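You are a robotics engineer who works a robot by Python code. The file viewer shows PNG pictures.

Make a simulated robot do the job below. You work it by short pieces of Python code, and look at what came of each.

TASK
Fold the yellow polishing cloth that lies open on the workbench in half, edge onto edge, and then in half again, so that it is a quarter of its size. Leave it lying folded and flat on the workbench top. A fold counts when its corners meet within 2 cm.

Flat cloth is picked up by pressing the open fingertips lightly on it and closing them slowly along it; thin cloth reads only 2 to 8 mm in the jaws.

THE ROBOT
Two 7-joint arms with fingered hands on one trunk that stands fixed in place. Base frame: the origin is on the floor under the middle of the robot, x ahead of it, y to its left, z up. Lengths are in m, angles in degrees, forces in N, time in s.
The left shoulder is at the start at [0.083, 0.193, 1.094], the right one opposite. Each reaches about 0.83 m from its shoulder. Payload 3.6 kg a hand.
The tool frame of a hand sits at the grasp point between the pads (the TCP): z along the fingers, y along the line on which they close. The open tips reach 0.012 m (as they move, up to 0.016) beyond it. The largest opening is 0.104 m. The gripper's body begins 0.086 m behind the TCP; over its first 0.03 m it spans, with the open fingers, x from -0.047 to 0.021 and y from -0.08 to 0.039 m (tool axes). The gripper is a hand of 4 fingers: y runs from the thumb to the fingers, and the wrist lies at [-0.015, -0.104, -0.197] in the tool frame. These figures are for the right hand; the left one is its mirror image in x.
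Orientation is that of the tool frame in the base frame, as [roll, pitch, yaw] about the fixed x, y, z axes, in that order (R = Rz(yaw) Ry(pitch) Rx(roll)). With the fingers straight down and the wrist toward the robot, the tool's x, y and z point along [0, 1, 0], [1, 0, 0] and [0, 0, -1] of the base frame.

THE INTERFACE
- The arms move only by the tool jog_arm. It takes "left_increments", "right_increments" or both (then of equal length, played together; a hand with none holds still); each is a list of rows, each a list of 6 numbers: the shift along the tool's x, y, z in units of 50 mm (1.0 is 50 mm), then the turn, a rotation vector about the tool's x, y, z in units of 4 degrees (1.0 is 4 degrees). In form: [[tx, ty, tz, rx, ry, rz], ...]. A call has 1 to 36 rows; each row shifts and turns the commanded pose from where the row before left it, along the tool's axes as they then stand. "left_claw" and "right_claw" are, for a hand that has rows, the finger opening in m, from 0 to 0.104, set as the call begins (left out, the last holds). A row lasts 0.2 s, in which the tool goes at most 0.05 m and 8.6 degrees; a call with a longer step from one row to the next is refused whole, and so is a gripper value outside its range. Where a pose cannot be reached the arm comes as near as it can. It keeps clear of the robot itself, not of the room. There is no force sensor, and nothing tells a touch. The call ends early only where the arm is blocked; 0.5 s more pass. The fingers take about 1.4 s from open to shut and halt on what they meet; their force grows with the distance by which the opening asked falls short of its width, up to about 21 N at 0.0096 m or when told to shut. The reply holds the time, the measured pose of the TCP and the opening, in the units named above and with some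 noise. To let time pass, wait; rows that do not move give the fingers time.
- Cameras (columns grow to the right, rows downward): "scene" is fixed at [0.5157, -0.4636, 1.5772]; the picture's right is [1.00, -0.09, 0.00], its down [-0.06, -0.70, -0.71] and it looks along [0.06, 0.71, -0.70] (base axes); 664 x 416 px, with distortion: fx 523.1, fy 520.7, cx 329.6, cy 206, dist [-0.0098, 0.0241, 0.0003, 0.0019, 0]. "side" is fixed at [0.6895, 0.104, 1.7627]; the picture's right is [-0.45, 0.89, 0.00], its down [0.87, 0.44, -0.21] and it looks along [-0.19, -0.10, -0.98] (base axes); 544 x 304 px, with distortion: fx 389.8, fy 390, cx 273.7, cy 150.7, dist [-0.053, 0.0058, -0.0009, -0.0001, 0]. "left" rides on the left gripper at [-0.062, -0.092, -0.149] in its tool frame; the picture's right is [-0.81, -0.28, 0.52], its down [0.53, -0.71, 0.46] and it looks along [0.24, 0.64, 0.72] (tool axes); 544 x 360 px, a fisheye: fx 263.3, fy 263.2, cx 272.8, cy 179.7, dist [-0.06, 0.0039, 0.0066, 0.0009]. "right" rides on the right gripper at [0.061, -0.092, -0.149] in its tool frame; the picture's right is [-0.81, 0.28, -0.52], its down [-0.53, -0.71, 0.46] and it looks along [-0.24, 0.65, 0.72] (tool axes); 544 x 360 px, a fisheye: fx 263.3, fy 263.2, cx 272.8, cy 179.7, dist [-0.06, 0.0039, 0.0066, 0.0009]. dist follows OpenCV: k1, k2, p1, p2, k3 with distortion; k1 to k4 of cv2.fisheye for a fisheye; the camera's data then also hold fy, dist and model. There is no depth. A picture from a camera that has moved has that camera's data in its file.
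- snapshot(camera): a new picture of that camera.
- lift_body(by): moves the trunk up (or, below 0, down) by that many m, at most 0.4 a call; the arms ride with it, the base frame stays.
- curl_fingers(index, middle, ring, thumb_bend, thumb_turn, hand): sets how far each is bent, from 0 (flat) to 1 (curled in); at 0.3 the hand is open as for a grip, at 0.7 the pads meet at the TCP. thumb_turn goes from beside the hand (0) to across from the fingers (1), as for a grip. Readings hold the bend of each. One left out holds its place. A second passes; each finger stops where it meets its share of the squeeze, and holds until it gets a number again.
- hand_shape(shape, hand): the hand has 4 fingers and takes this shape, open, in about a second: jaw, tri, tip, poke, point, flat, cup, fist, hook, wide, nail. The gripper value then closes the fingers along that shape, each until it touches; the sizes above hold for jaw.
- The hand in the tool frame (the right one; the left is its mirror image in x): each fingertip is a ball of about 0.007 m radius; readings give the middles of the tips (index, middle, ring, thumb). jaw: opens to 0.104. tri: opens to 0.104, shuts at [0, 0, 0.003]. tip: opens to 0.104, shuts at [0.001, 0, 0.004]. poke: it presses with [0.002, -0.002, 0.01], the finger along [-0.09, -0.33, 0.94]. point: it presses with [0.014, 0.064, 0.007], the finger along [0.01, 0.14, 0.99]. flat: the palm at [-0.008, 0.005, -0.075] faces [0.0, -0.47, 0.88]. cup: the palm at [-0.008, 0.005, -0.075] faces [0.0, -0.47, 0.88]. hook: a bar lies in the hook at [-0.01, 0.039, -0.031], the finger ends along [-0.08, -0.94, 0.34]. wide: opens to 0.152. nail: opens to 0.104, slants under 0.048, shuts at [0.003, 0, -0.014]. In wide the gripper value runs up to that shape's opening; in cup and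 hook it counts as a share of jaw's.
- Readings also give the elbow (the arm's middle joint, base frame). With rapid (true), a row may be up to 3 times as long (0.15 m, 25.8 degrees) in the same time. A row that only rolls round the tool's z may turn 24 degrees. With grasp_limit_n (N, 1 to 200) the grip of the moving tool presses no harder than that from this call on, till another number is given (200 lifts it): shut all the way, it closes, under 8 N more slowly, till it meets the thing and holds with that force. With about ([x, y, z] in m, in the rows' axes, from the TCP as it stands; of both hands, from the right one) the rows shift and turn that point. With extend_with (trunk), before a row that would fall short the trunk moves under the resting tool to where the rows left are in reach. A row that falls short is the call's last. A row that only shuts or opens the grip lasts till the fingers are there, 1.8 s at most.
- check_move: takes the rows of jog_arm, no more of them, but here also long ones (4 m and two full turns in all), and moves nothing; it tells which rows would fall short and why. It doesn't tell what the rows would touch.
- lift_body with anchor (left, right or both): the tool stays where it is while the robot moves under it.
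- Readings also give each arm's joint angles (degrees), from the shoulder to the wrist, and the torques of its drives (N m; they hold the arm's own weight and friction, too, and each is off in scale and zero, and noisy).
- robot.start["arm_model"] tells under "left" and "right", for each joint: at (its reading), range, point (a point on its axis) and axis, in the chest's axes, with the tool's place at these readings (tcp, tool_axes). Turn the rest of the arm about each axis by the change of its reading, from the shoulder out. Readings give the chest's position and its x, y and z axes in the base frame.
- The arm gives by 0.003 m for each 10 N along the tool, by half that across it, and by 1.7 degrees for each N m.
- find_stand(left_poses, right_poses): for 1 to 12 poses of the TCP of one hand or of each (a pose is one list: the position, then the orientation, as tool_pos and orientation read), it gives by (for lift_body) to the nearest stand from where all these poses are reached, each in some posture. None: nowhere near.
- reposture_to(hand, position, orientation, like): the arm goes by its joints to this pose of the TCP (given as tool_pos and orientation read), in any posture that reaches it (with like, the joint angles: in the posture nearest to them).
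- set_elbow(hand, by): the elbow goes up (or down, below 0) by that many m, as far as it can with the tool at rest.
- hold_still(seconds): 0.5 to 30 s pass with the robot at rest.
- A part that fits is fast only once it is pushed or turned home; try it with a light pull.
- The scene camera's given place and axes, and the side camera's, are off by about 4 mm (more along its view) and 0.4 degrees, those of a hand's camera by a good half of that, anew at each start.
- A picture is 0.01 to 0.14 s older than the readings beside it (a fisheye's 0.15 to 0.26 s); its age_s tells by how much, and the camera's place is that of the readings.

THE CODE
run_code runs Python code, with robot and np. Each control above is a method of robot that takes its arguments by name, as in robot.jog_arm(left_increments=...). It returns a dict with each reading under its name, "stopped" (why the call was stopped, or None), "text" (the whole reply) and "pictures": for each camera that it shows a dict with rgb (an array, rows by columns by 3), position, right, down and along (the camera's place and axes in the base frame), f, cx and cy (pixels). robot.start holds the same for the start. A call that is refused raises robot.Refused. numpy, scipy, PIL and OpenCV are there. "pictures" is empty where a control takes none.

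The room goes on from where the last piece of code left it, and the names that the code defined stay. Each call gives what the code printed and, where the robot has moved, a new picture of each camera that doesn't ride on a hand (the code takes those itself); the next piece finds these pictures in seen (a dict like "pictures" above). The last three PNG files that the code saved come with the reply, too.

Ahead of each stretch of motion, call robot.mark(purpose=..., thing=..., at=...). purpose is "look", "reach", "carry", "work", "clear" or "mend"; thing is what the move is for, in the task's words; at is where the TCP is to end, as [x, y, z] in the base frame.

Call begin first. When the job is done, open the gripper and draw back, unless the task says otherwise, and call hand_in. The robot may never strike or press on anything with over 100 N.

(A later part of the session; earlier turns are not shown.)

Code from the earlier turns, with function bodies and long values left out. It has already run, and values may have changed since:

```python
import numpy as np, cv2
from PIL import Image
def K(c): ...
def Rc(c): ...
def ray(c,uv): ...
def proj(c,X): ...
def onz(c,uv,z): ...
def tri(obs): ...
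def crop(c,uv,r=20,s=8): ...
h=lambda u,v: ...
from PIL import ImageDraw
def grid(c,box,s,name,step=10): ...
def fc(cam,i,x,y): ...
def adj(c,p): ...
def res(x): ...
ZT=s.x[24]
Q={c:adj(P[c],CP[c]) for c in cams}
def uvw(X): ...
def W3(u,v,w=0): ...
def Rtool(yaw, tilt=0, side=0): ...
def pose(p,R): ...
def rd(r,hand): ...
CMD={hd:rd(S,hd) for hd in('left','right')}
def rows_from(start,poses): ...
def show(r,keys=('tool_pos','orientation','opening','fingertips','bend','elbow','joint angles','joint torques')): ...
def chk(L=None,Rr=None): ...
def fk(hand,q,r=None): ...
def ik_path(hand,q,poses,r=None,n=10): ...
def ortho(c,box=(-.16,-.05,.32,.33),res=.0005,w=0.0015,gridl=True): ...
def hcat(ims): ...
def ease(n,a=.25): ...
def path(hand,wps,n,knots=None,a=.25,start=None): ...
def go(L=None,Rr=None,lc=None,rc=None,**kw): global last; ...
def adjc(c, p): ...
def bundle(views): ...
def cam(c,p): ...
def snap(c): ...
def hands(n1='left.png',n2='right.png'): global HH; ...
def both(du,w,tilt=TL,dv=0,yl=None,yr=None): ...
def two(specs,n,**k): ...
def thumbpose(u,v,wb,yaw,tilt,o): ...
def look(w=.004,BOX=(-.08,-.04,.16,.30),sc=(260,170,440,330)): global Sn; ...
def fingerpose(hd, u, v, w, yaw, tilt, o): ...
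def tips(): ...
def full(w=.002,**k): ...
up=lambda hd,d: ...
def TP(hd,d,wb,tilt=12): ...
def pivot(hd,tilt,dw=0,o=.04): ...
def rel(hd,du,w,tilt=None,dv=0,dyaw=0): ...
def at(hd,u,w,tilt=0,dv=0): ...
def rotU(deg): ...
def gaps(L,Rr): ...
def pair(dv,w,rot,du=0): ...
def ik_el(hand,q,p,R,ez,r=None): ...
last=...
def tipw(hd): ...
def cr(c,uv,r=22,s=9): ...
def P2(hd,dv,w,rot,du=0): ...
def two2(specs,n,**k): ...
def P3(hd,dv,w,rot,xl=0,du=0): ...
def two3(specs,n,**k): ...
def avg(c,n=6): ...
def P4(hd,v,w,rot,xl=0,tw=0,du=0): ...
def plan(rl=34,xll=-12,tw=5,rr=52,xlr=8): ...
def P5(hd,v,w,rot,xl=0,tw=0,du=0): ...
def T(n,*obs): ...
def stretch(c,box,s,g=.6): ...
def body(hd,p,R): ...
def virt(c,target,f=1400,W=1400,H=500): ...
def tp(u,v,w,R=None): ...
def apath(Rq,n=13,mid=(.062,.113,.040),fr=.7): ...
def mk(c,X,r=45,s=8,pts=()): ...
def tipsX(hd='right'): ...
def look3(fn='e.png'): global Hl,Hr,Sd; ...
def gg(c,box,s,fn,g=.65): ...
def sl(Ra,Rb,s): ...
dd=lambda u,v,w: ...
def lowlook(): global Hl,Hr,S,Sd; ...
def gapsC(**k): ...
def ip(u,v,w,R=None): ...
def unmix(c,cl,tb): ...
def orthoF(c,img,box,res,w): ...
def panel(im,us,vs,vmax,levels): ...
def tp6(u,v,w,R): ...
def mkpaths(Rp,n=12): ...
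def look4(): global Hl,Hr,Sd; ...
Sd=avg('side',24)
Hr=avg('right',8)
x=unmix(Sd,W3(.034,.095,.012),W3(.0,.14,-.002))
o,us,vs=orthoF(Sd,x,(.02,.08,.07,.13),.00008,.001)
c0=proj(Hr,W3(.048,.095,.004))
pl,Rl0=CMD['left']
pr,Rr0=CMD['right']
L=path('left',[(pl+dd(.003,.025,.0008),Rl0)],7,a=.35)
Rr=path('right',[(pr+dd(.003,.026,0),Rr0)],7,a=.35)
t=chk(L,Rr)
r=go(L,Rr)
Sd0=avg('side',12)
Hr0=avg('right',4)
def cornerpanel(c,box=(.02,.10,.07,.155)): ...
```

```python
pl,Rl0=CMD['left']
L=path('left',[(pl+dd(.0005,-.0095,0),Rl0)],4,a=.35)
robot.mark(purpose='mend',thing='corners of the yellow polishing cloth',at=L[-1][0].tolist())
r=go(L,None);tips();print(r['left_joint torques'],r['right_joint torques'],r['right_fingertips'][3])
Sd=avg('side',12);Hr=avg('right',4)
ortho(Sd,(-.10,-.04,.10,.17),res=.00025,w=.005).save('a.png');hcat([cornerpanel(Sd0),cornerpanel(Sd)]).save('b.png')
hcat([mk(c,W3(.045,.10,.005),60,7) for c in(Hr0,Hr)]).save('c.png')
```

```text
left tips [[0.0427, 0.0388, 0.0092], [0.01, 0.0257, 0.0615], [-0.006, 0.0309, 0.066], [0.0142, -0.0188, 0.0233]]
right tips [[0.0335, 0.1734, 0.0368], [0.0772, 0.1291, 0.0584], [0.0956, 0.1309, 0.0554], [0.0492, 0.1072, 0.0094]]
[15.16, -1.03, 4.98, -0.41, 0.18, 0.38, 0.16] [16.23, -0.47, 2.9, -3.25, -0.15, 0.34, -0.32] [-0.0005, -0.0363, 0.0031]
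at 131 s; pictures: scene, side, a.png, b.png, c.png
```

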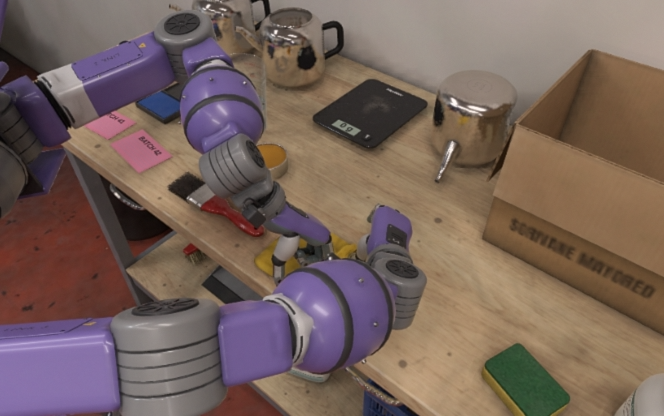

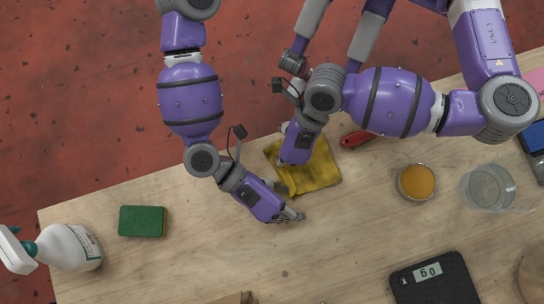

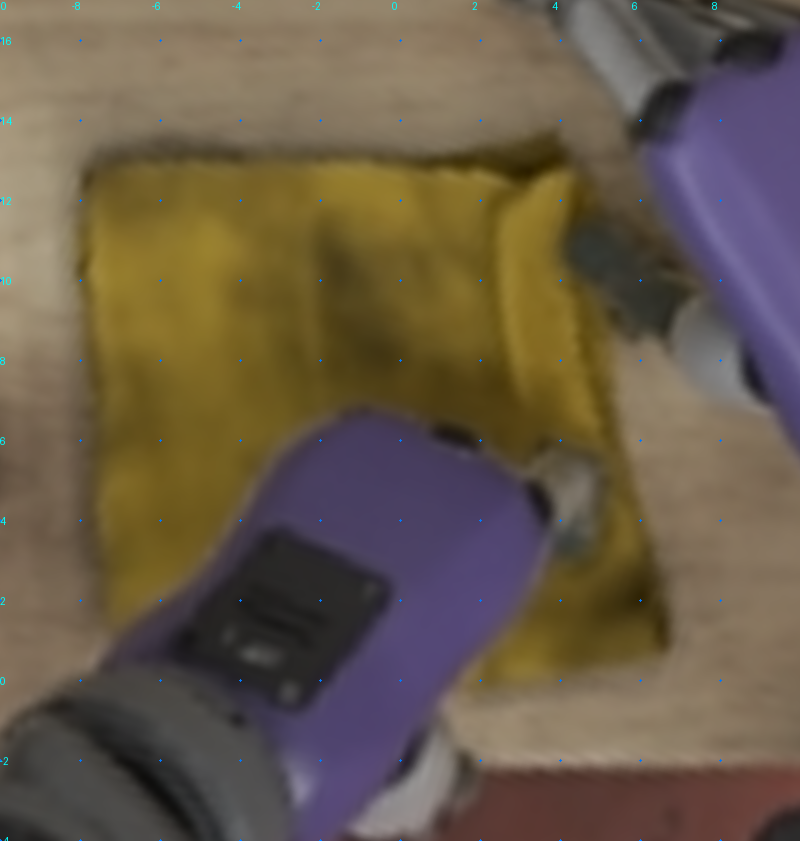

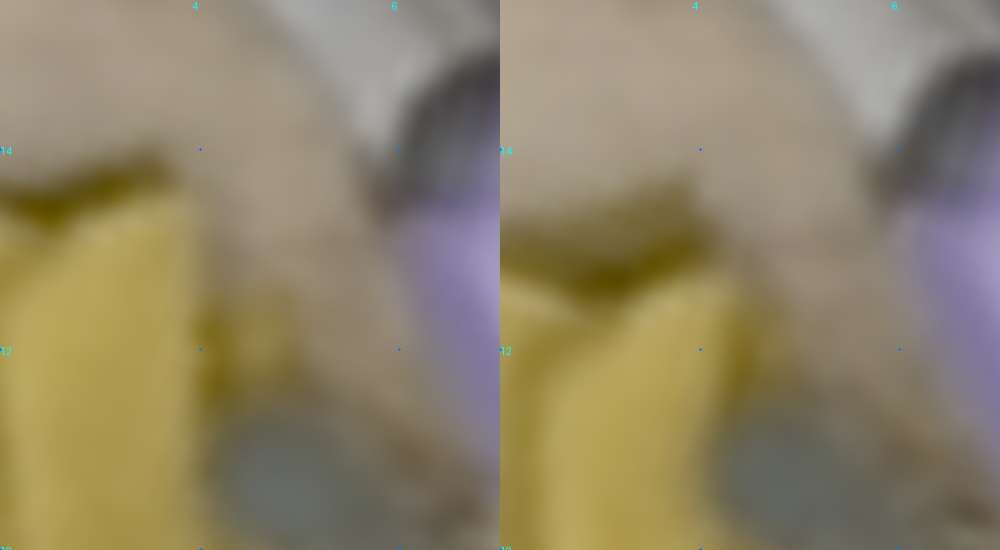

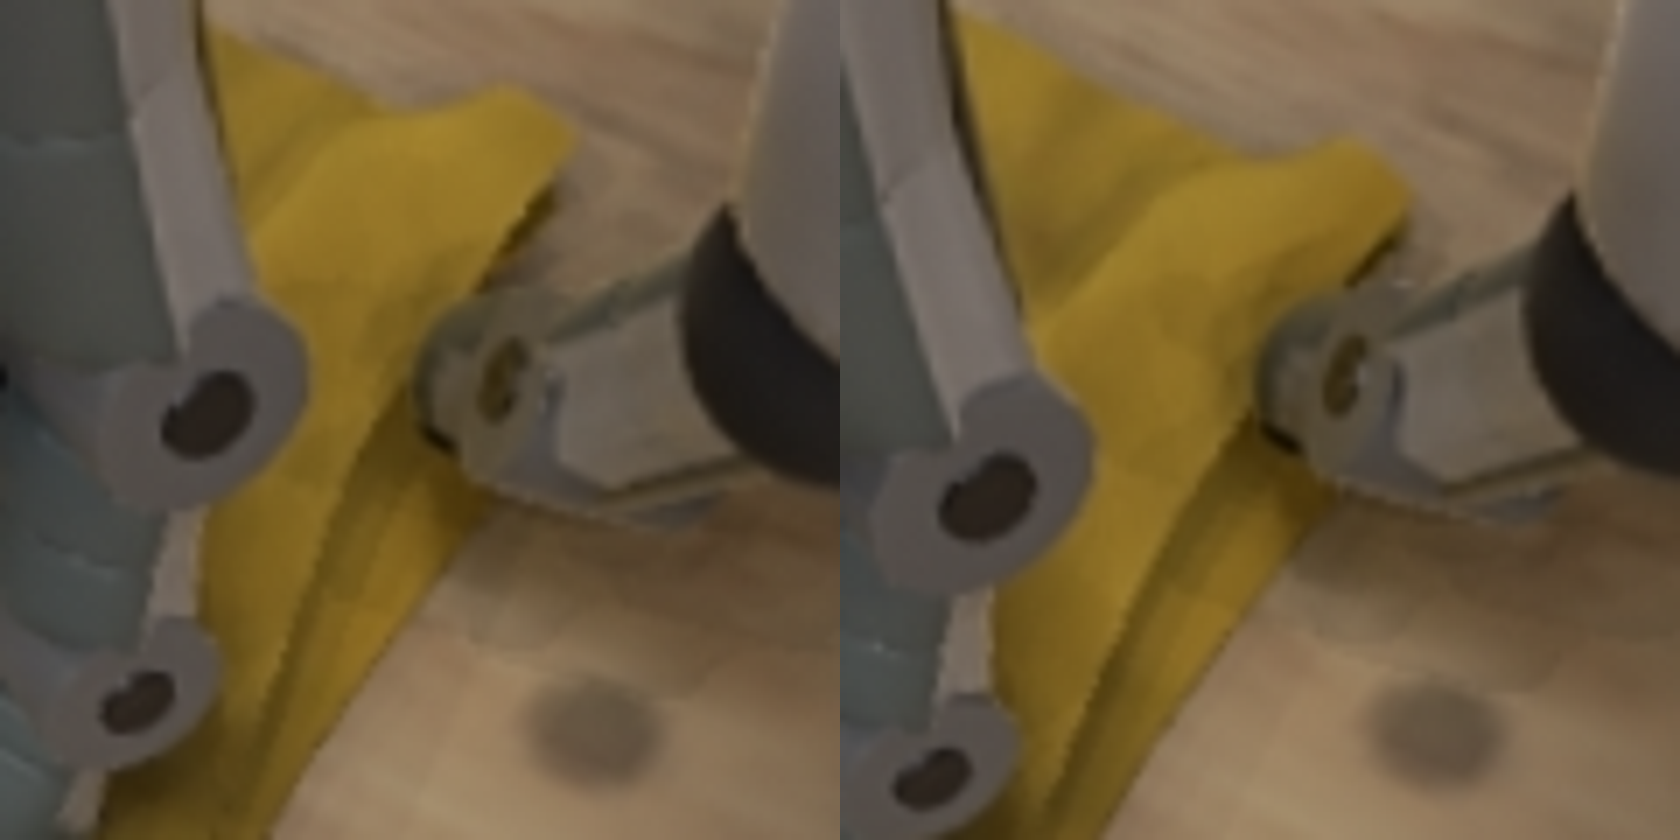

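```python
pr,Rr0=CMD['right'];pl,Rl0=CMD['left']
FR=(W3(.140,.135,.085),Rtool(82,42,-8));FL=(W3(-.112,.172,.098),Rtool(-8,30,12))
n=16
Rr=path('right',[(pr+dd(.002,0,.007),Rr0),(pr+dd(.016,0,.024),sl(Rr0,FR[1],.08)),FR],n,knots=[0,1.7,4.2,16],a=.15)
L=path('left',[(pl+dd(0,0,.008),Rl0),(pl+dd(-.006,.004,.035),sl(Rl0,FL[1],.06)),(W3(-.05,.115,.092),sl(Rl0,FL[1],.5)),FL],n,knots=[0,1.7,4.2,10,16],a=.15)
print(chk(L,Rr),[max(np.linalg.norm(x[3:])*4 for x in rows_from(CMD[h],P_)) for h,P_ in(('left',L),('right',Rr))],gaps(L,Rr).min(0))
print(body('left',*FL));print(body('right',*FR))
for hd,P_ in(('left',L),('right',Rr)):
    o=ik_path(hd,last[hd+'_joint angles'],P_,last,n=2)
    for x in o[3::4]: print(' ',hd,x[0].round(),'elbow',uvw(x[1]).round(3),'wrist',uvw(x[2]).round(3),round(x[3],4))
print(min(np.linalg.norm((a[0]+a[1]@[0,.032,.004])-(b[0]+b[1]@[0,y,.003])) for a,b in zip(L,Rr) for y in(-.038,.037)))
```

```text
every row is in reach
left fingertips at the last pose, as now bent (base frame): [[0.554, 0.238, 1.014], [0.498, 0.249, 1.042], [0.494, 0.265, 1.05], [0.498, 0.252, 0.983]]
right fingertips at the last pose, as now bent (base frame): [[0.677, 0.071, 1.011], [0.674, 0.006, 1.022], [0.689, -0.004, 1.028], [0.676, 0.015, 0.962]] [np.float64(6.017058390521827), np.float64(4.849449149918617)] [0.1116 0.1898 0.1829 0.2669]
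{'cam': [-0.188, 0.018, 0.167], 'wrist': [-0.256, 0.05, 0.217], 'thumb': [-0.128, 0.164, 0.085], 'knuckle': [-0.153, 0.133, 0.114], 'index': [-0.093, 0.181, 0.105]}
{'cam': [0.188, -0.04, 0.125], 'wrist': [0.27, -0.029, 0.163], 'thumb': [0.151, 0.125, 0.068], 'knuckle': [0.172, 0.086, 0.09], 'index': [0.125, 0.147, 0.096]}
  left [133.  37. -98. 118.  69. -76. 109.] elbow [-0.32   0.121  0.266] wrist [-0.067 -0.018  0.244] 0.0
  left [ 140.   49. -100.  125.   62.  -76.   94.] elbow [-0.392  0.126  0.281] wrist [-0.126  0.011  0.27 ] 0.0
  left [ 141.   67. -105.  134.   43.  -68.   76.] elbow [-0.485  0.115  0.258] wrist [-0.205  0.04   0.248] 0.0
  left [ 138.   79. -108.  139.   26.  -58.   66.] elbow [-0.543  0.092  0.233] wrist [-0.257  0.05   0.217] 0.0
  right [ 132.    8. -134.   54. -153.  -46.  -73.] elbow [ 0.12  -0.249  0.256] wrist [0.198 0.008 0.149] 0.0
  right [ 133.   11. -131.   52. -155.  -48.  -81.] elbow [ 0.129 -0.261  0.258] wrist [ 0.222 -0.002  0.167] 0.0
  right [ 131.   15. -126.   50. -156.  -51.  -96.] elbow [ 0.141 -0.275  0.249] wrist [ 0.248 -0.017  0.172] 0.0
  right [ 127.   17. -121.   47. -157.  -55. -111.] elbow [ 0.147 -0.282  0.233] wrist [ 0.27  -0.03   0.163] 0.0
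0.06997103591670827
at 131 s; pictures: scene, side
```

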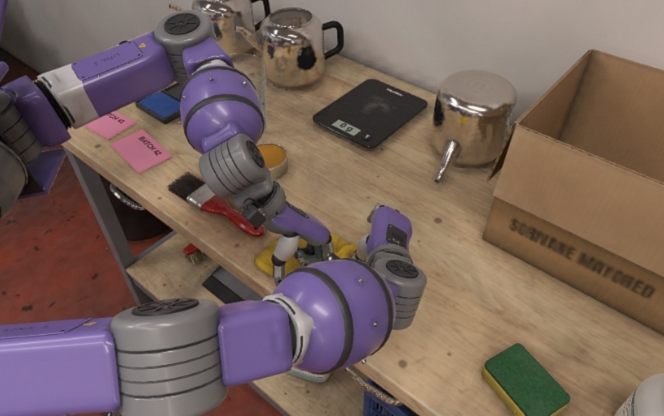

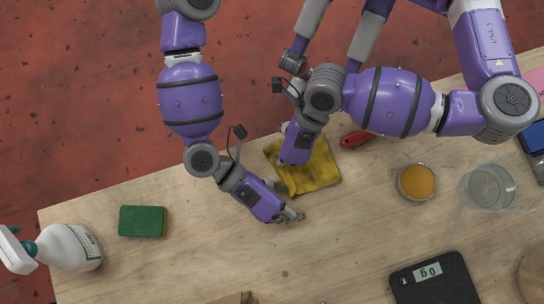

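```python
robot.mark(purpose='clear',thing='yellow polishing cloth',at=FR[0].tolist())
r=go(L,Rr);show(r,keys=('opening','elbow'))
Hr=avg('right',10);Hl=avg('left',10);S=avg('scene',16);Sd=avg('side',16)
hcat([ortho(c,(-.10,-.04,.10,.17),res=.0003,w=.005) for c in(Sd,S)]).save('a.png')
W=Image.new('RGB',(1400,1100));W.paste(virt(Hr,W3(.03,.07,.008),f=1500,H=550),(0,0));W.paste(virt(Hl,W3(-.05,.08,.008),f=1400,H=550),(0,550));W.save('b.png')
```

```text
t 135.2 stopped None chest [0.0627, 0.0, 1.1255]
  left opening 0.05
  left elbow [0.1631, 0.4929, 1.1328]
  left uvw [-0.1124  0.1727  0.0994] err [0.0002 0.0008 0.0014] [0.0403 0.2907 0.2624]
  right opening 0.062
  right elbow [0.3845, -0.2554, 1.1386]
  right uvw [0.1403 0.1347 0.0871] err [-0.     -0.0005  0.0021] [ 0.5738 -0.1837 -0.316 ]
at 135 s; pictures: scene, side, a.png, b.png
```

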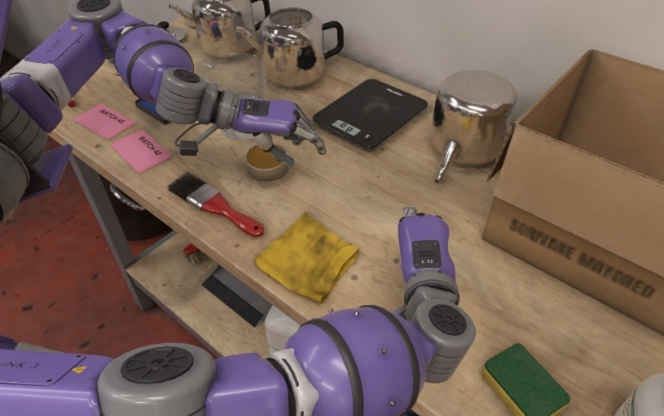

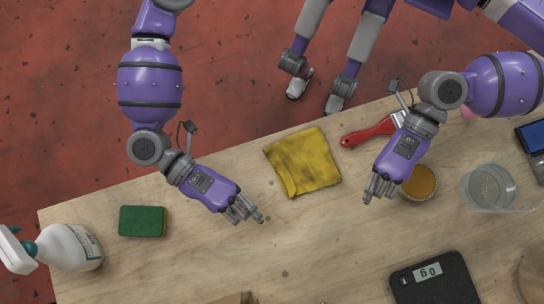

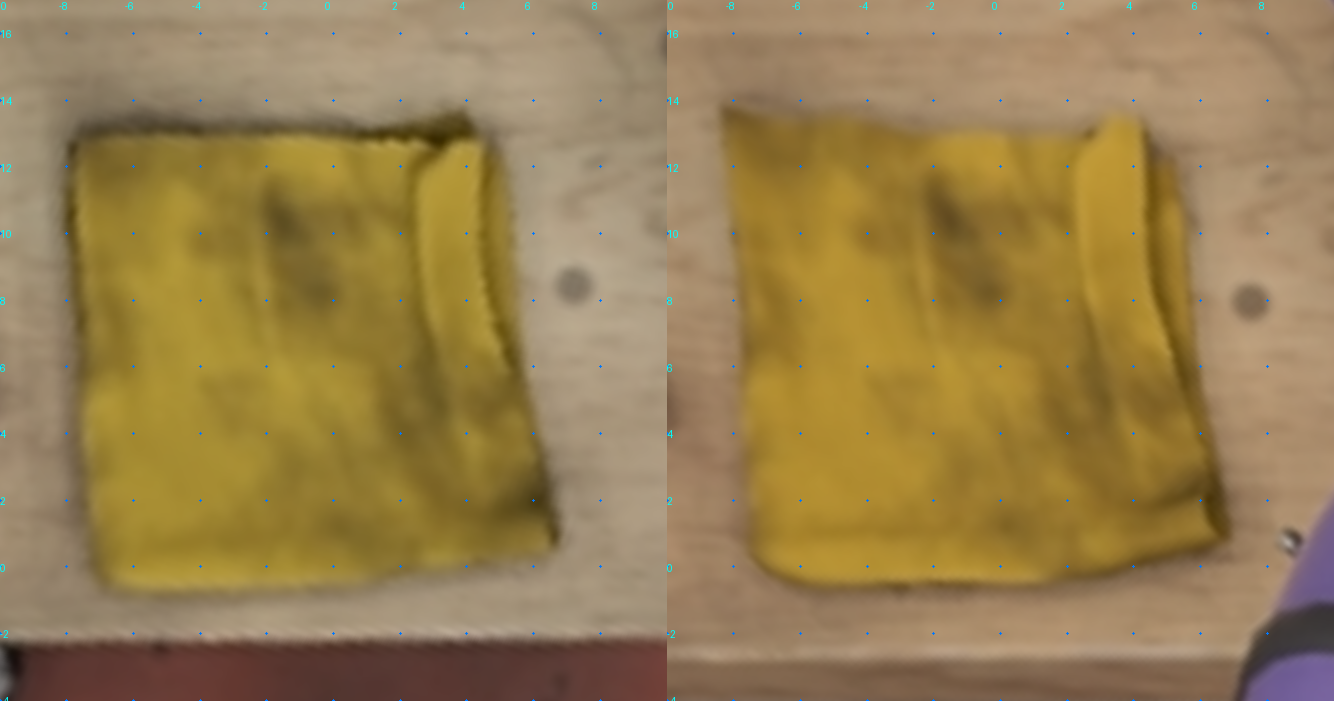

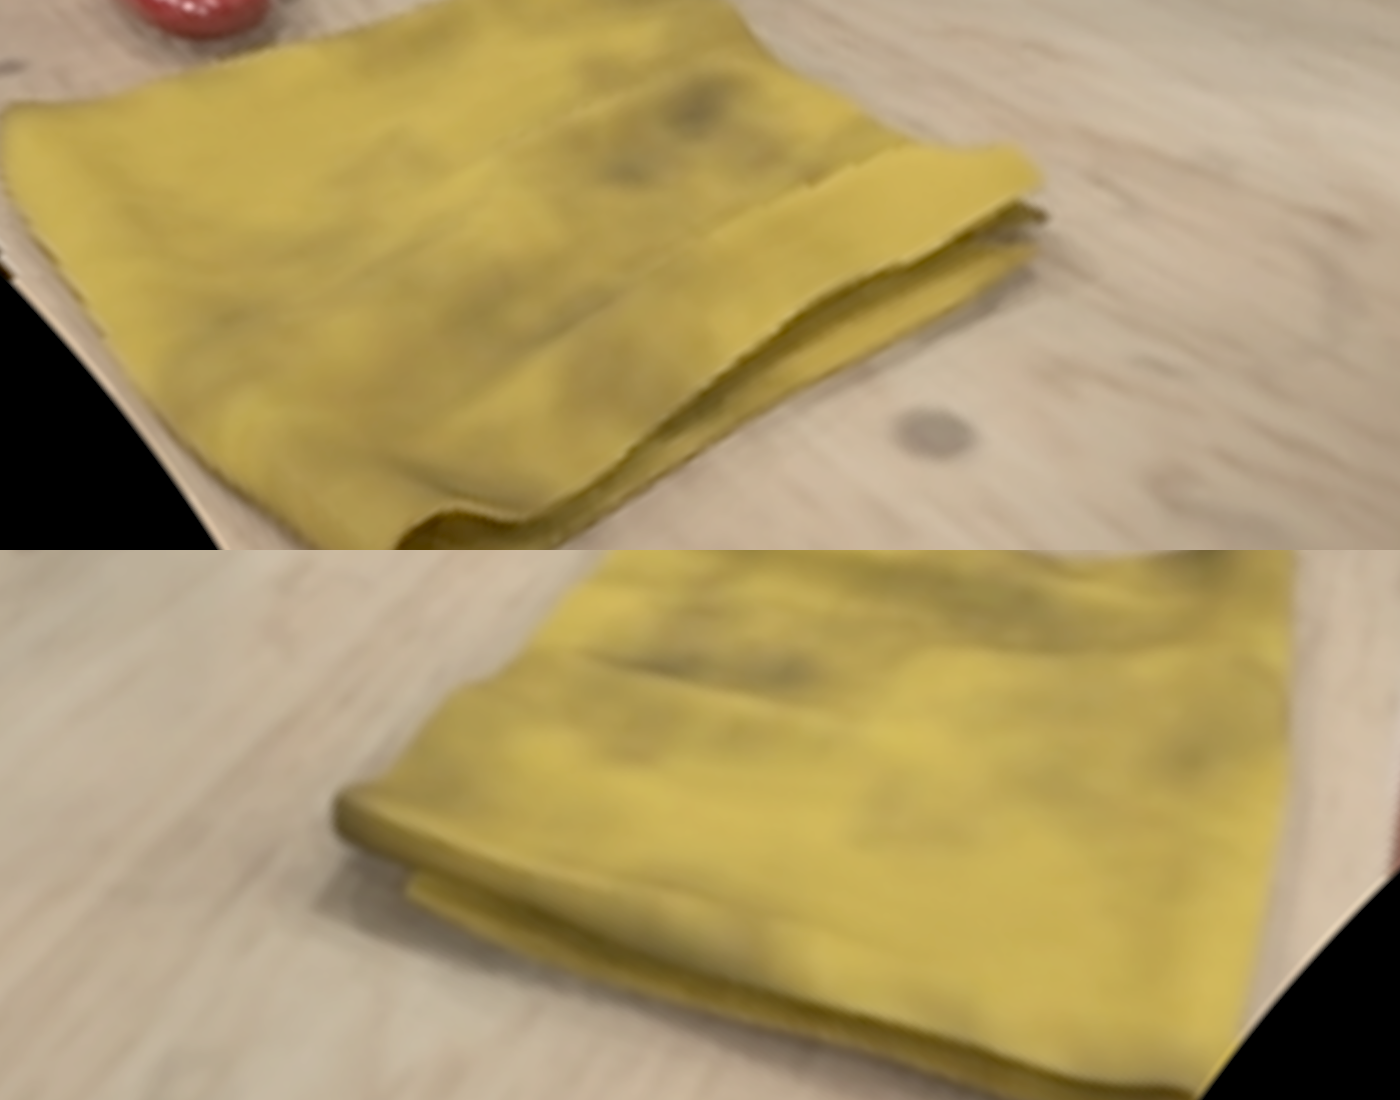

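```python
def gc(c,X,r,s,fn,g=.7):
    q=proj(c,X);x,y=int(q[0]),int(q[1]);gg(c,(x-r,y-r,x+r,y+r),s,fn,g);return Image.open(fn).copy()
X=W3(.044,.13,.004)
hcat([gc(Sd,X,11,30,'t.png'),gc(S,X,13,26,'t.png'),gc(Hr,X,17,20,'t.png')]).save('u.png');im1=Image.open('u.png').copy()
X=W3(-.076,.122,.008)
hcat([gc(Sd,X,11,30,'t.png'),gc(S,X,13,26,'t.png'),gc(Hl,X,20,17,'t.png')]).save('u.png');im2=Image.open('u.png').copy()
im1.resize((1800,int(im1.height*1800/im1.width))).save('f1.png');im2.resize((1800,int(im2.height*1800/im2.width))).save('f2.png')
print(im1.size,im2.size,[proj(c,W3(.044,.13,.004)).round(1) for c in(Sd,S,Hr)],[proj(c,W3(-.076,.122,.008)).round(1) for c in(Sd,S,Hl)])
```

```text
(2016, 680) (2016, 680) [array([289.7, 198.1]), array([358.2, 249.4]), array([137.1, 215.5])] [array([339.7, 177.3]), array([302. , 217.3]), array([407.6, 239.8])]
at 135 s; pictures: t.png, f1.png, f2.png
```

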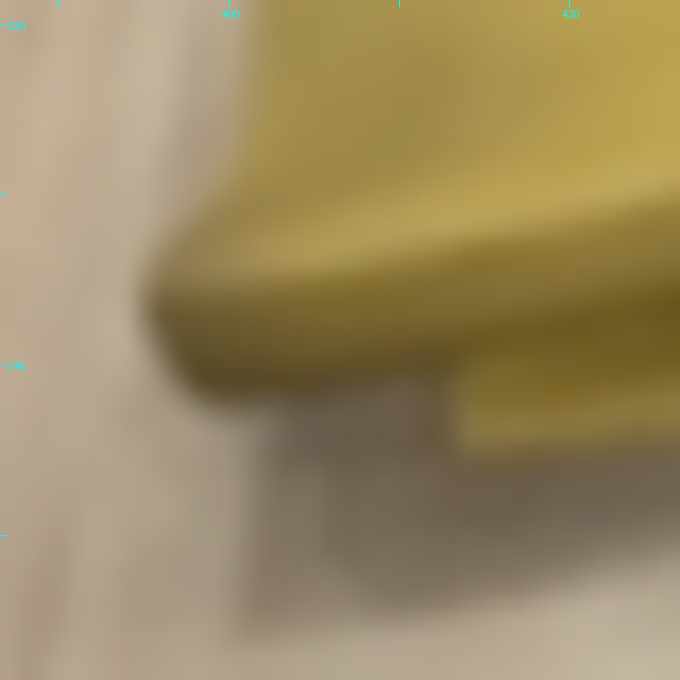

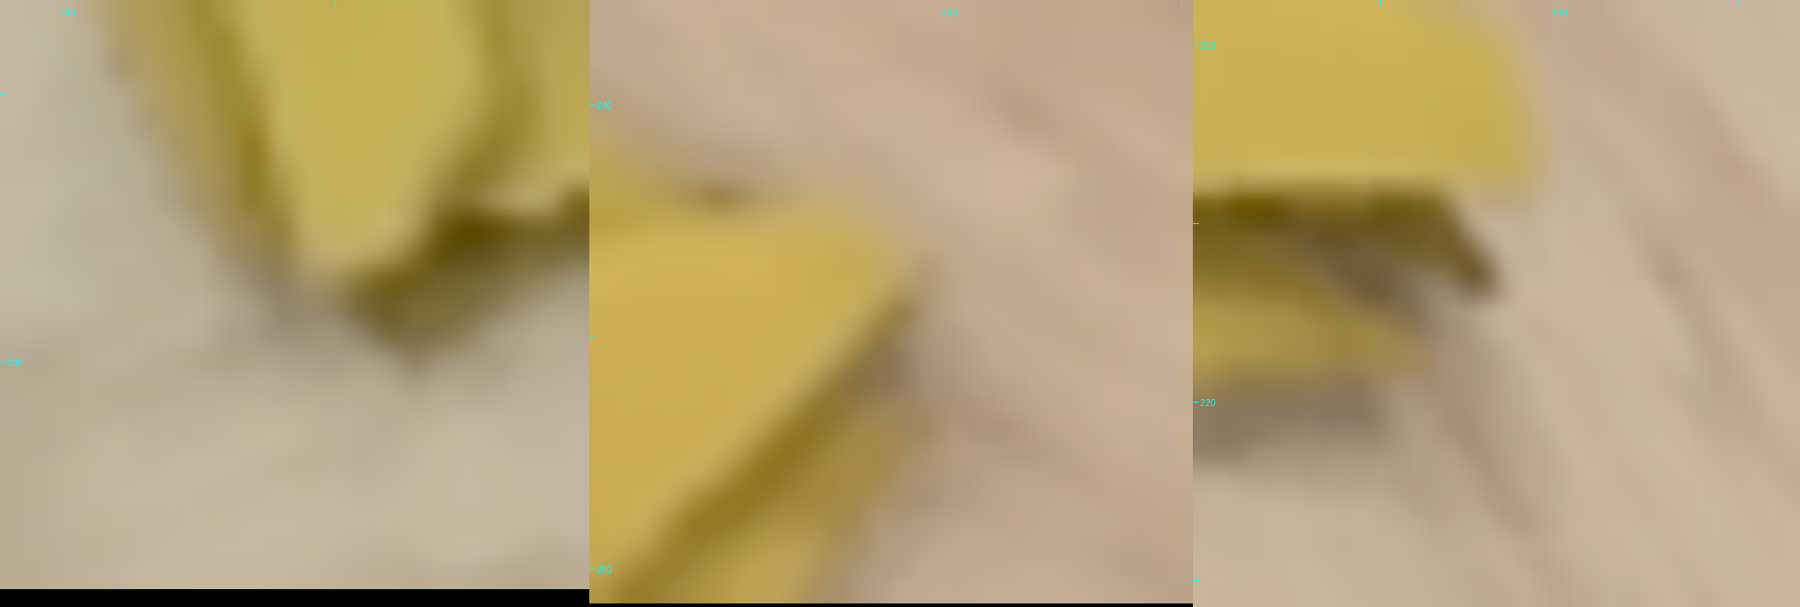

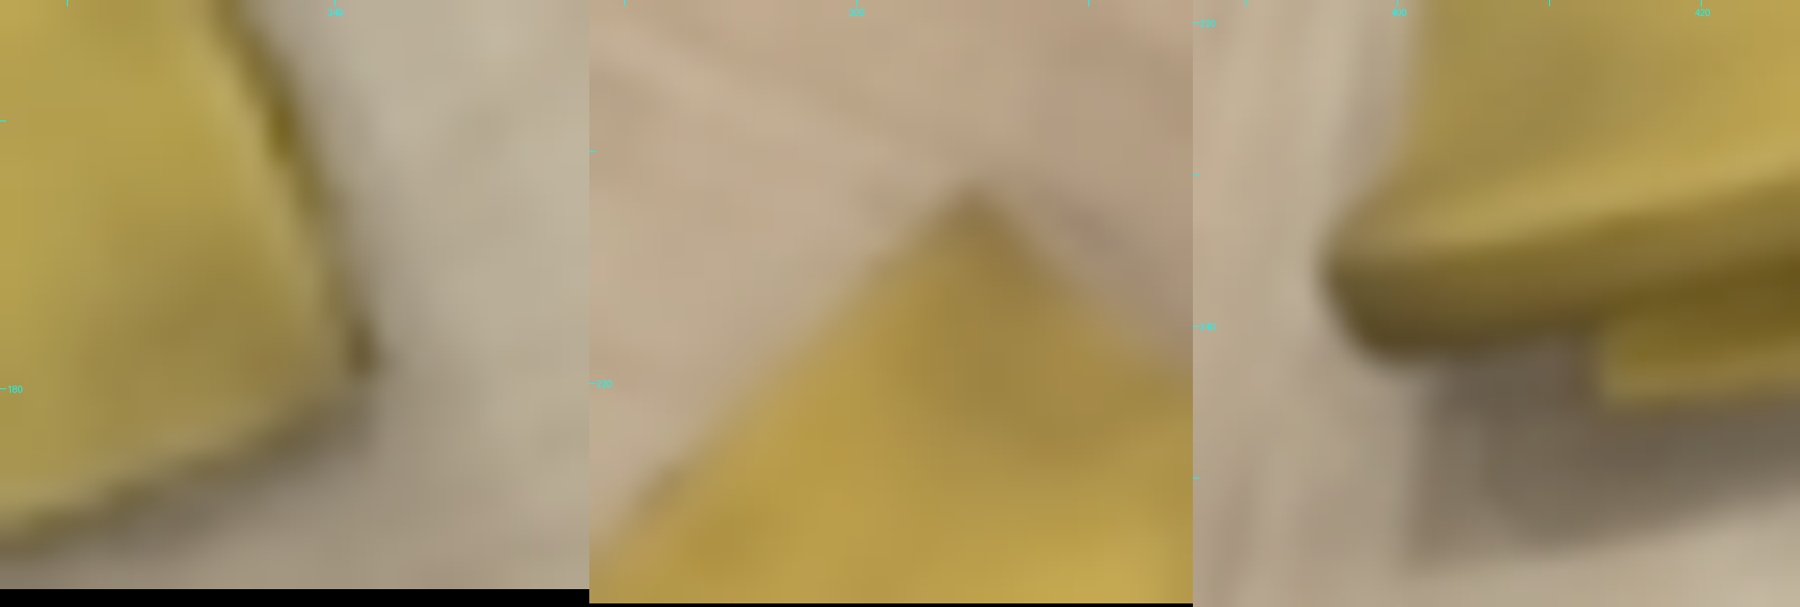

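```python
A=T('A',(S,(359.4,253.2)),(Sd,(285.6,196.3)),(Hr,(133.3,218.5)))
D=T('D',(S,(358.5,246.5)),(Sd,(289.1,197.5)),(Hr,(138.9,208.7)))
B=T('B',(Sd,(293.0,200.5)),(Hr,(136.5,214.1)))
C=T('C',(Sd,(291.5,198.8)),(Hr,(134.3,211.5)))
gapsC(A=A,B=B,C=C,D=D)
F=T('Ftop',(S,(305,211.5)),(Sd,(340.8,179.7)),(Hl,(395,235.5)))
Fm=T('Fmid',(Sd,(341.3,179.5)),(Hl,(397,240.5)))
for w in(-.001,.001,.003): 
    G=uvw(onz(Hl,np.array([413.3,245.]),ZT+w));print(G.round(4),((Fm-G)*100).round(2),np.linalg.norm(Fm-G)*100)
ims=[]
for c,n in((S,'scene'),(Sd,'side')):
    a=Image.fromarray(Q[n]['rgb']);b=Image.fromarray(c['rgb']);ims.append(hcat([a,b]))
W=Image.new('RGB',(ims[0].width,ims[0].height+ims[1].height));W.paste(ims[0],(0,0));W.paste(ims[1],(0,ims[0].height));W.save('g1.png')
Image.fromarray(Hr['rgb']).resize((1088,720),Image.LANCZOS).save('g2.png')
```

```text
A [0.0506 0.1232 0.0046] [[-0.6, 0.3], [0.3, -0.3], [1.8, 1.0]]
D [0.0445 0.1286 0.0121] [[-0.4, 0.3], [0.3, -0.3], [1.7, 0.9]]
B [ 0.0378  0.1366 -0.0003] [[0.2, -0.3], [0.7, 0.6]]
C [0.0392 0.1316 0.0028] [[0.5, -0.7], [1.4, 1.4]]
A B [ 1.28 -1.35  0.49] xy 1.86  3d 1.92
A C [ 1.14 -0.85  0.18] xy 1.42  3d 1.43
A D [ 0.61 -0.54 -0.75] xy 0.82  3d 1.11
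B C [-0.14  0.5  -0.32] xy 0.52  3d 0.61
B D [-0.67  0.8  -1.24] xy 1.04  3d 1.62
C D [-0.53  0.3  -0.93] xy 0.61  3d 1.11
Ftop [-0.0751  0.1292  0.0175] [[-0.1, 0.1], [0.4, 0.2], [0.7, -0.7]]
Fmid [-0.0773  0.1289  0.013 ] [[0.4, 0.3], [1.0, -0.8]]
[-0.0764  0.1207 -0.001 ] [-0.1   0.82  1.4 ] 1.6240689844641751
[-0.0777  0.1194  0.001 ] [0.04 0.95 1.2 ] 1.5268138183410314
[-0.079   0.1182  0.003 ] [0.17 1.07 1.  ] 1.4736717577554976
at 135 s; pictures: g1.png, g2.png
```

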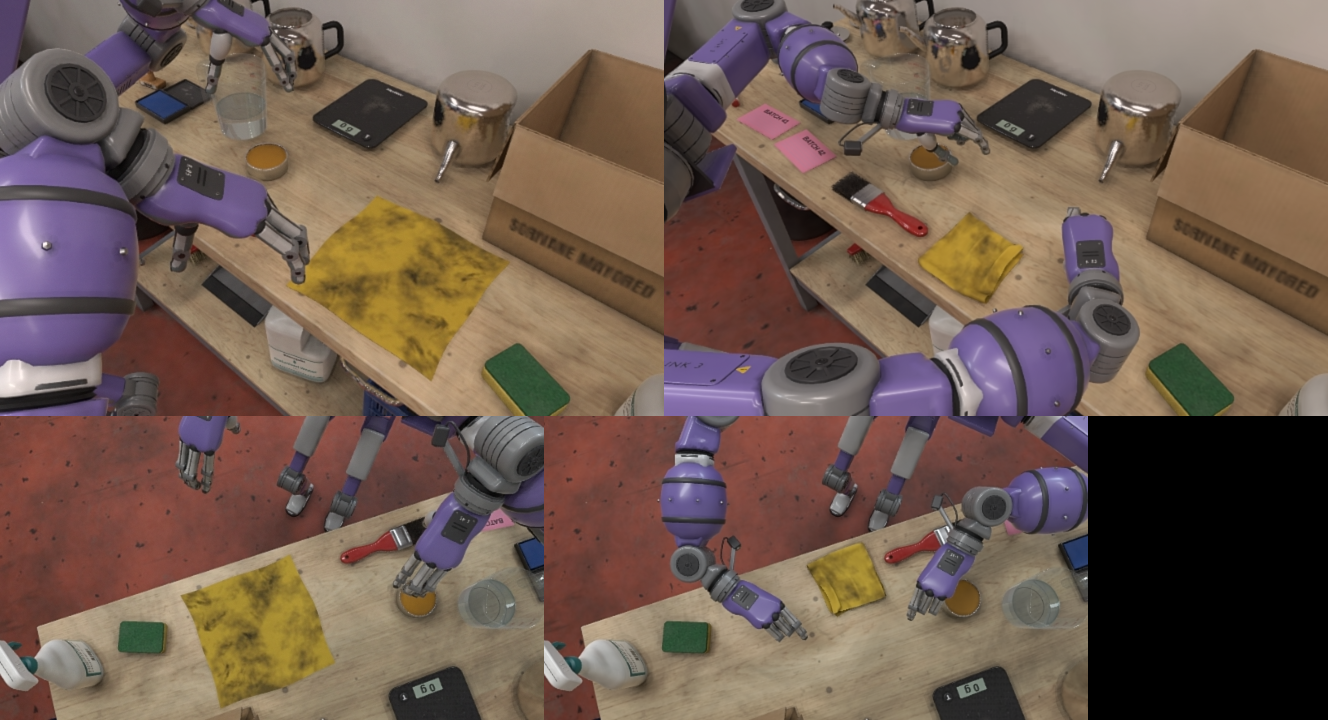

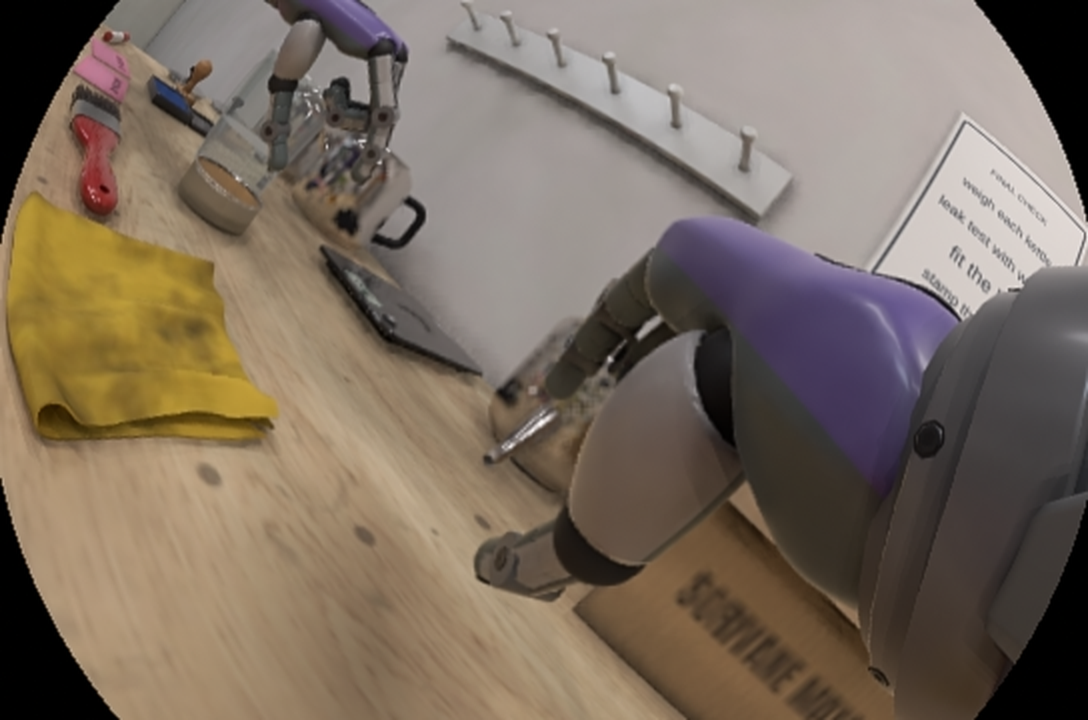

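```python
def panel(im,us,vs,vmax,levels):
    g=np.clip(im/vmax,0,1)**.7;g=(g*255).astype(np.uint8);rgb=np.dstack([g]*3).copy()
    for lv,colr in zip(levels,[(255,0,0),(0,255,0),(0,120,255),(255,0,255)]):
        cs,_=cv2.findContours((im>lv).astype(np.uint8),cv2.RETR_LIST,cv2.CHAIN_APPROX_NONE);cv2.drawContours(rgb,cs,-1,colr,1)
    I=Image.fromarray(rgb);d=ImageDraw.Draw(I);res=us[1]-us[0]
    for u in np.arange(.005,.085,.005):
        d.text(((u-us[0])/res-8,0),'%.1f'%(u*100),fill=(255,255,0))
        for v in np.arange(.075,.175,.005):
            x,y=(u-us[0])/res,(vs[0]-v)/res;d.ellipse((x-1,y-1,x+1,y+1),fill=(255,255,0))
    for v in np.arange(.075,.175,.005): d.text((0,(vs[0]-v)/res-5),'%.1f'%(v*100),fill=(255,255,0))
    return I
def cmap(c,w,box=(.02,.10,.065,.148)):
    x=unmix(c,W3(.034,.11,.012),W3(.065,.135,-.002))
    o,us,vs=orthoF(c,x,box,.00008,w)
    return hcat([panel(o[...,0],us,vs,.6,[.05,.12,.25]),panel(o[...,0]/(o.sum(-1)+1e-6),us,vs,1,[.15,.35,.6])])
ims=[cmap(c,.001) for c in(Sd,S,Hr)]
for i,im in enumerate(ims): im.save('h%d.png'%i)
def centroid(c,X,r=7):
    q=proj(c,X);x,y=int(round(q[0])),int(round(q[1]));g=c['rgb'][y-r:y+r+1,x-r:x+r+1].astype(float).sum(-1)
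    m=np.clip(np.percentile(g,75)-g,0,None);m[m<m.max()*.4]=0;yy,xx=np.mgrid[-r:r+1,-r:r+1]
    return np.array([x+(m*xx).sum()/m.sum(),y+(m*yy).sum()/m.sum()])
K=W3(.0719,.0834,-.0013)
for c,r_ in((Sd,5),(S,7),(Hr,11)): print(centroid(c,K,r_)-proj(c,K))
```

```text
Traceback (most recent call last):
  File "code112", line 23, in <module>
    for c,r_ in((Sd,5),(S,7),(Hr,11)): print(centroid(c,K,r_)-proj(c,K))
                                             ~~~~~~~~^^^^^^^^
  File "code112", line 19, in centroid
    q=proj(c,X);x,y=int(round(q[0])),int(round(q[1]));g=c['rgb'][y-r:y+r+1,x-r:x+r+1].astype(float).sum(-1)
  File "code2", line 13, in proj
    else: u,_=cv2.projectPoints(Y,np.zeros(3),np.zeros(3),K(c),np.array(c['dist'],float))
                                                          ~^^^
TypeError: 'numpy.ndarray' object is not callable
at 135 s; pictures: h0.png, h1.png, h2.png
```

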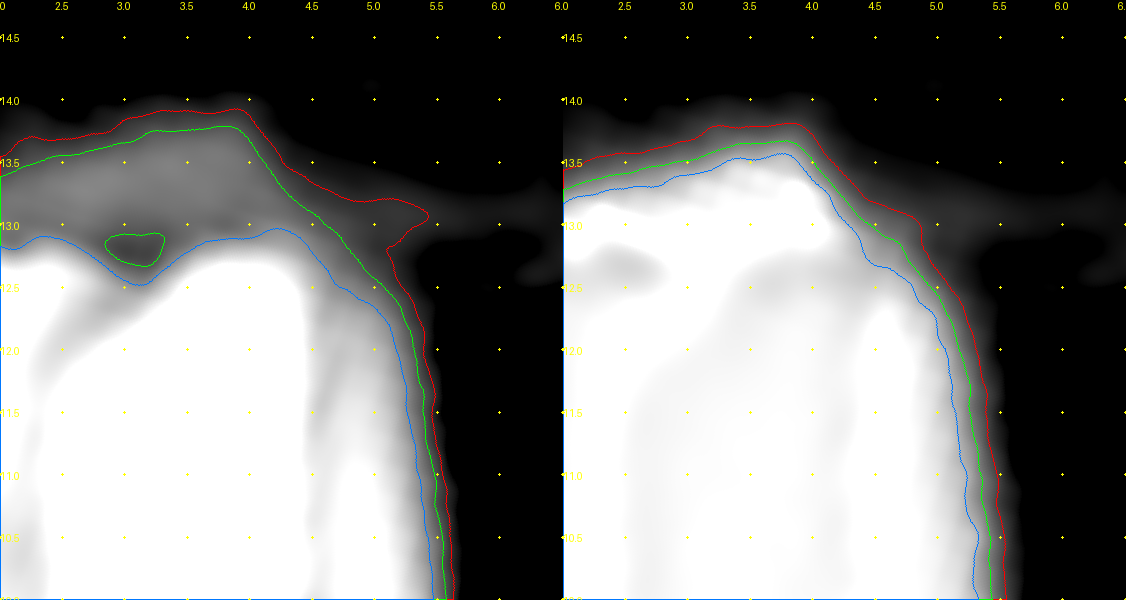

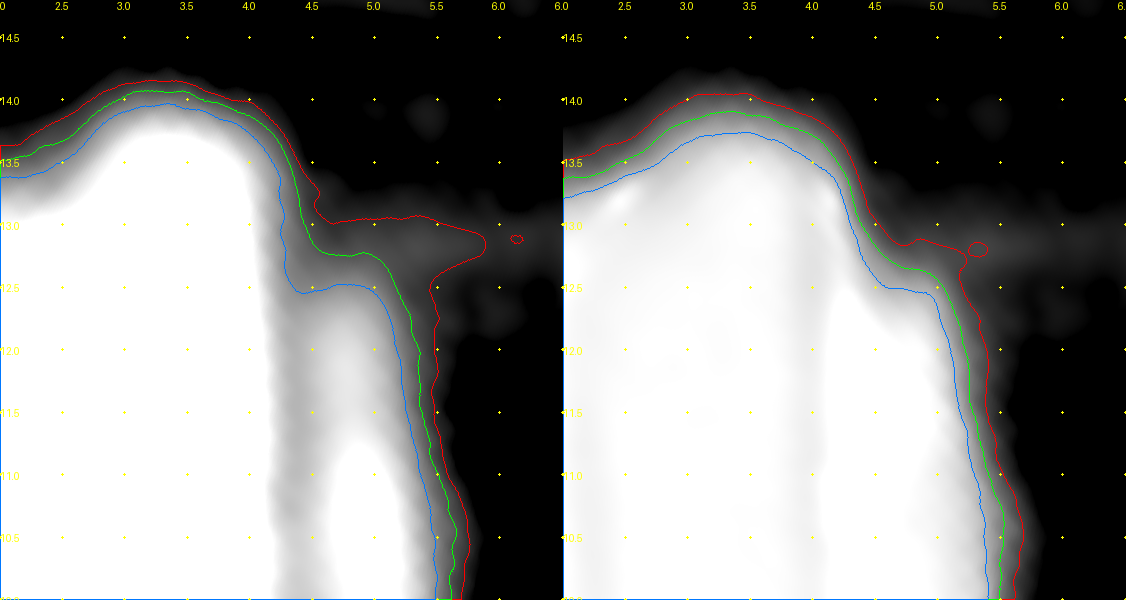

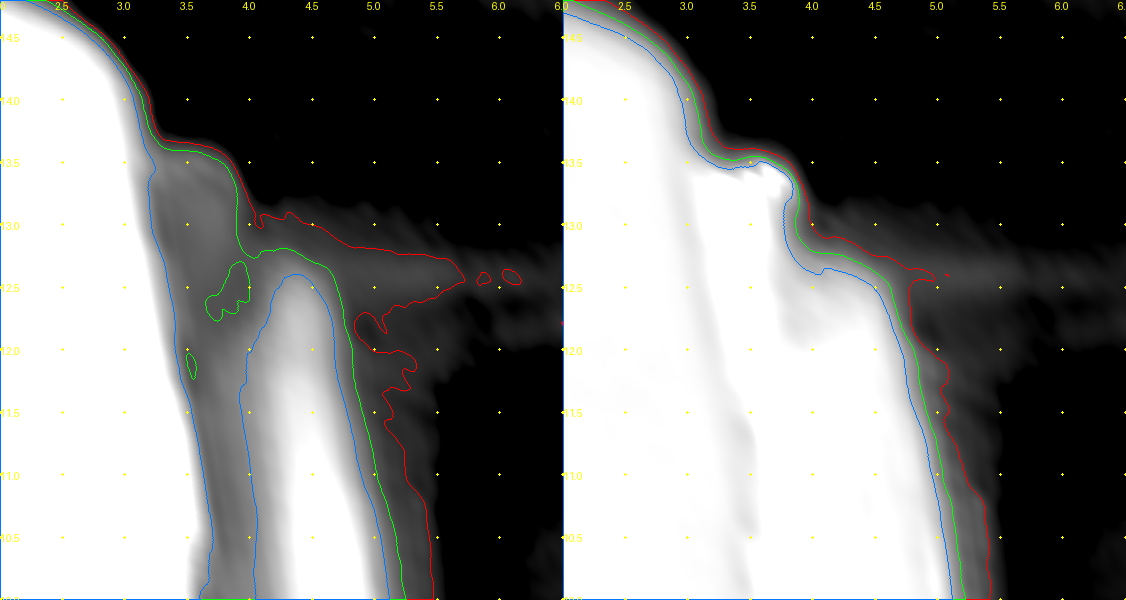

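```python
def K(c): return np.array([[c['f'],0,c['cx']],[0,c.get('fy',c['f']),c['cy']],[0,0,1.]])
print(proj(Sd,W3(.044,.13,.004)).round(1),proj(S,W3(.044,.13,.004)).round(1),proj(Hr,W3(.044,.13,.004)).round(1))
X=W3(.063,.018,.008)
hcat([gc(Sd,X,12,26,'t.png'),gc(S,X,16,20,'t.png'),gc(Hr,X,26,12,'t.png')]).save('k1.png')
print([proj(c,X).round(1) for c in(Sd,S,Hr)])
```

```text
[289.7 198.1] [358.2 249.4] [137.1 215.5]
[array([265.7, 153.1]), array([322.9, 296.1]), array([ 34.3, 210.1])]
at 135 s; pictures: t.png, k1.png
```

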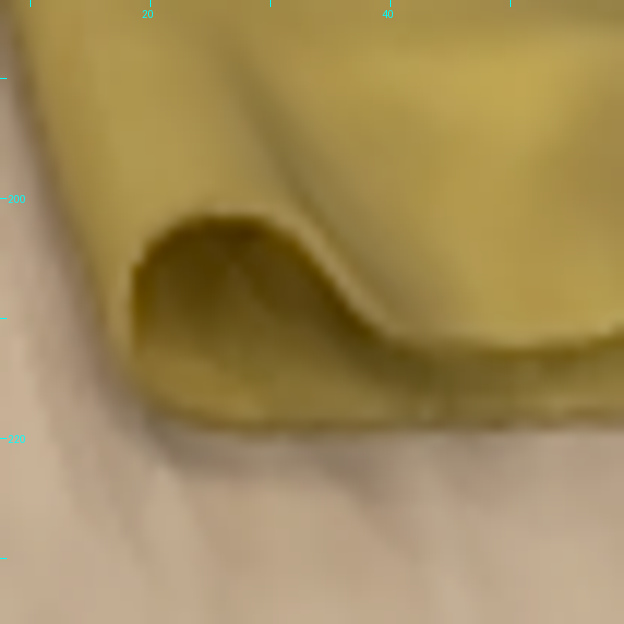

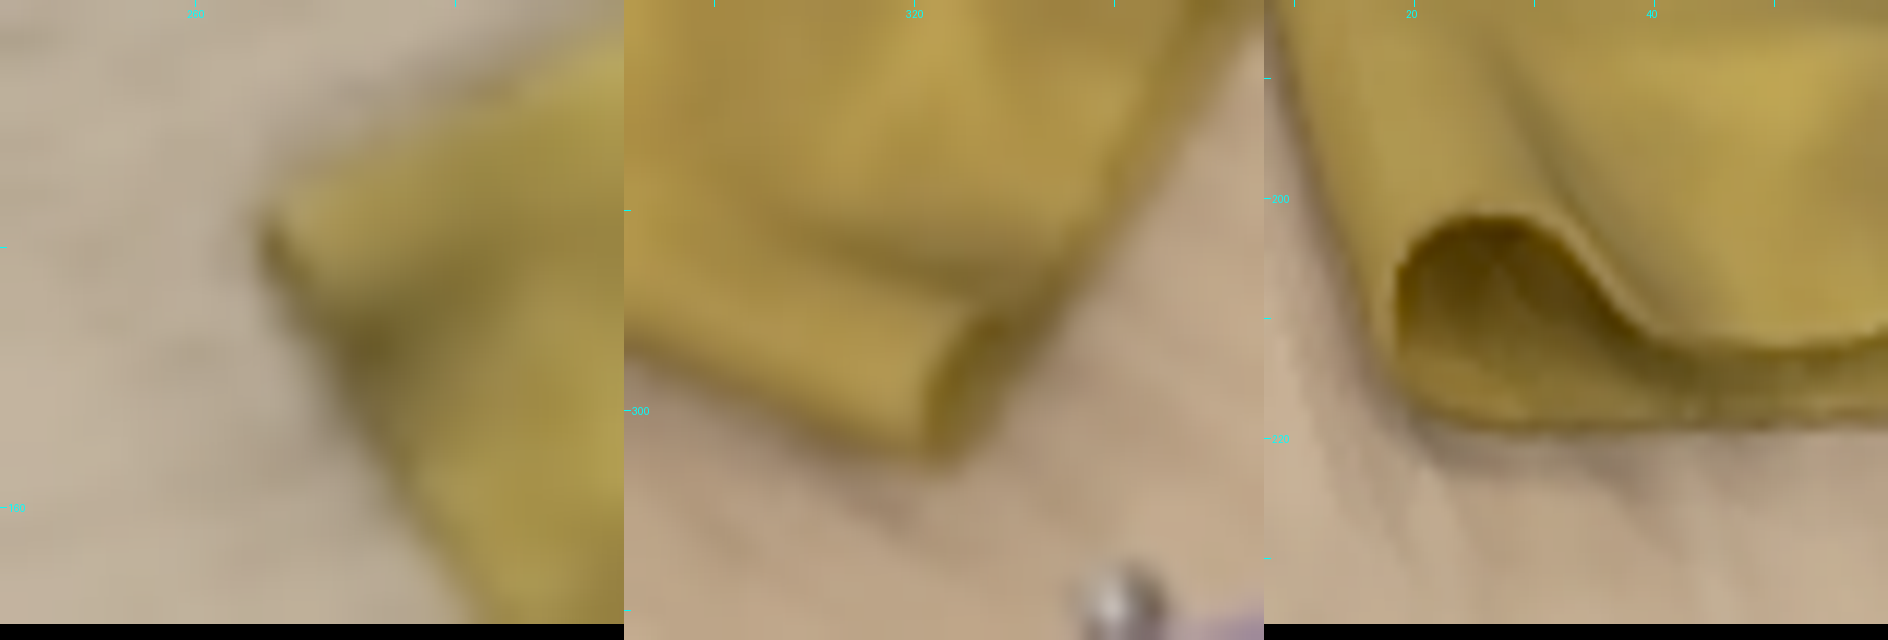

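Request:
hand_in()

```text
Handed in.
```

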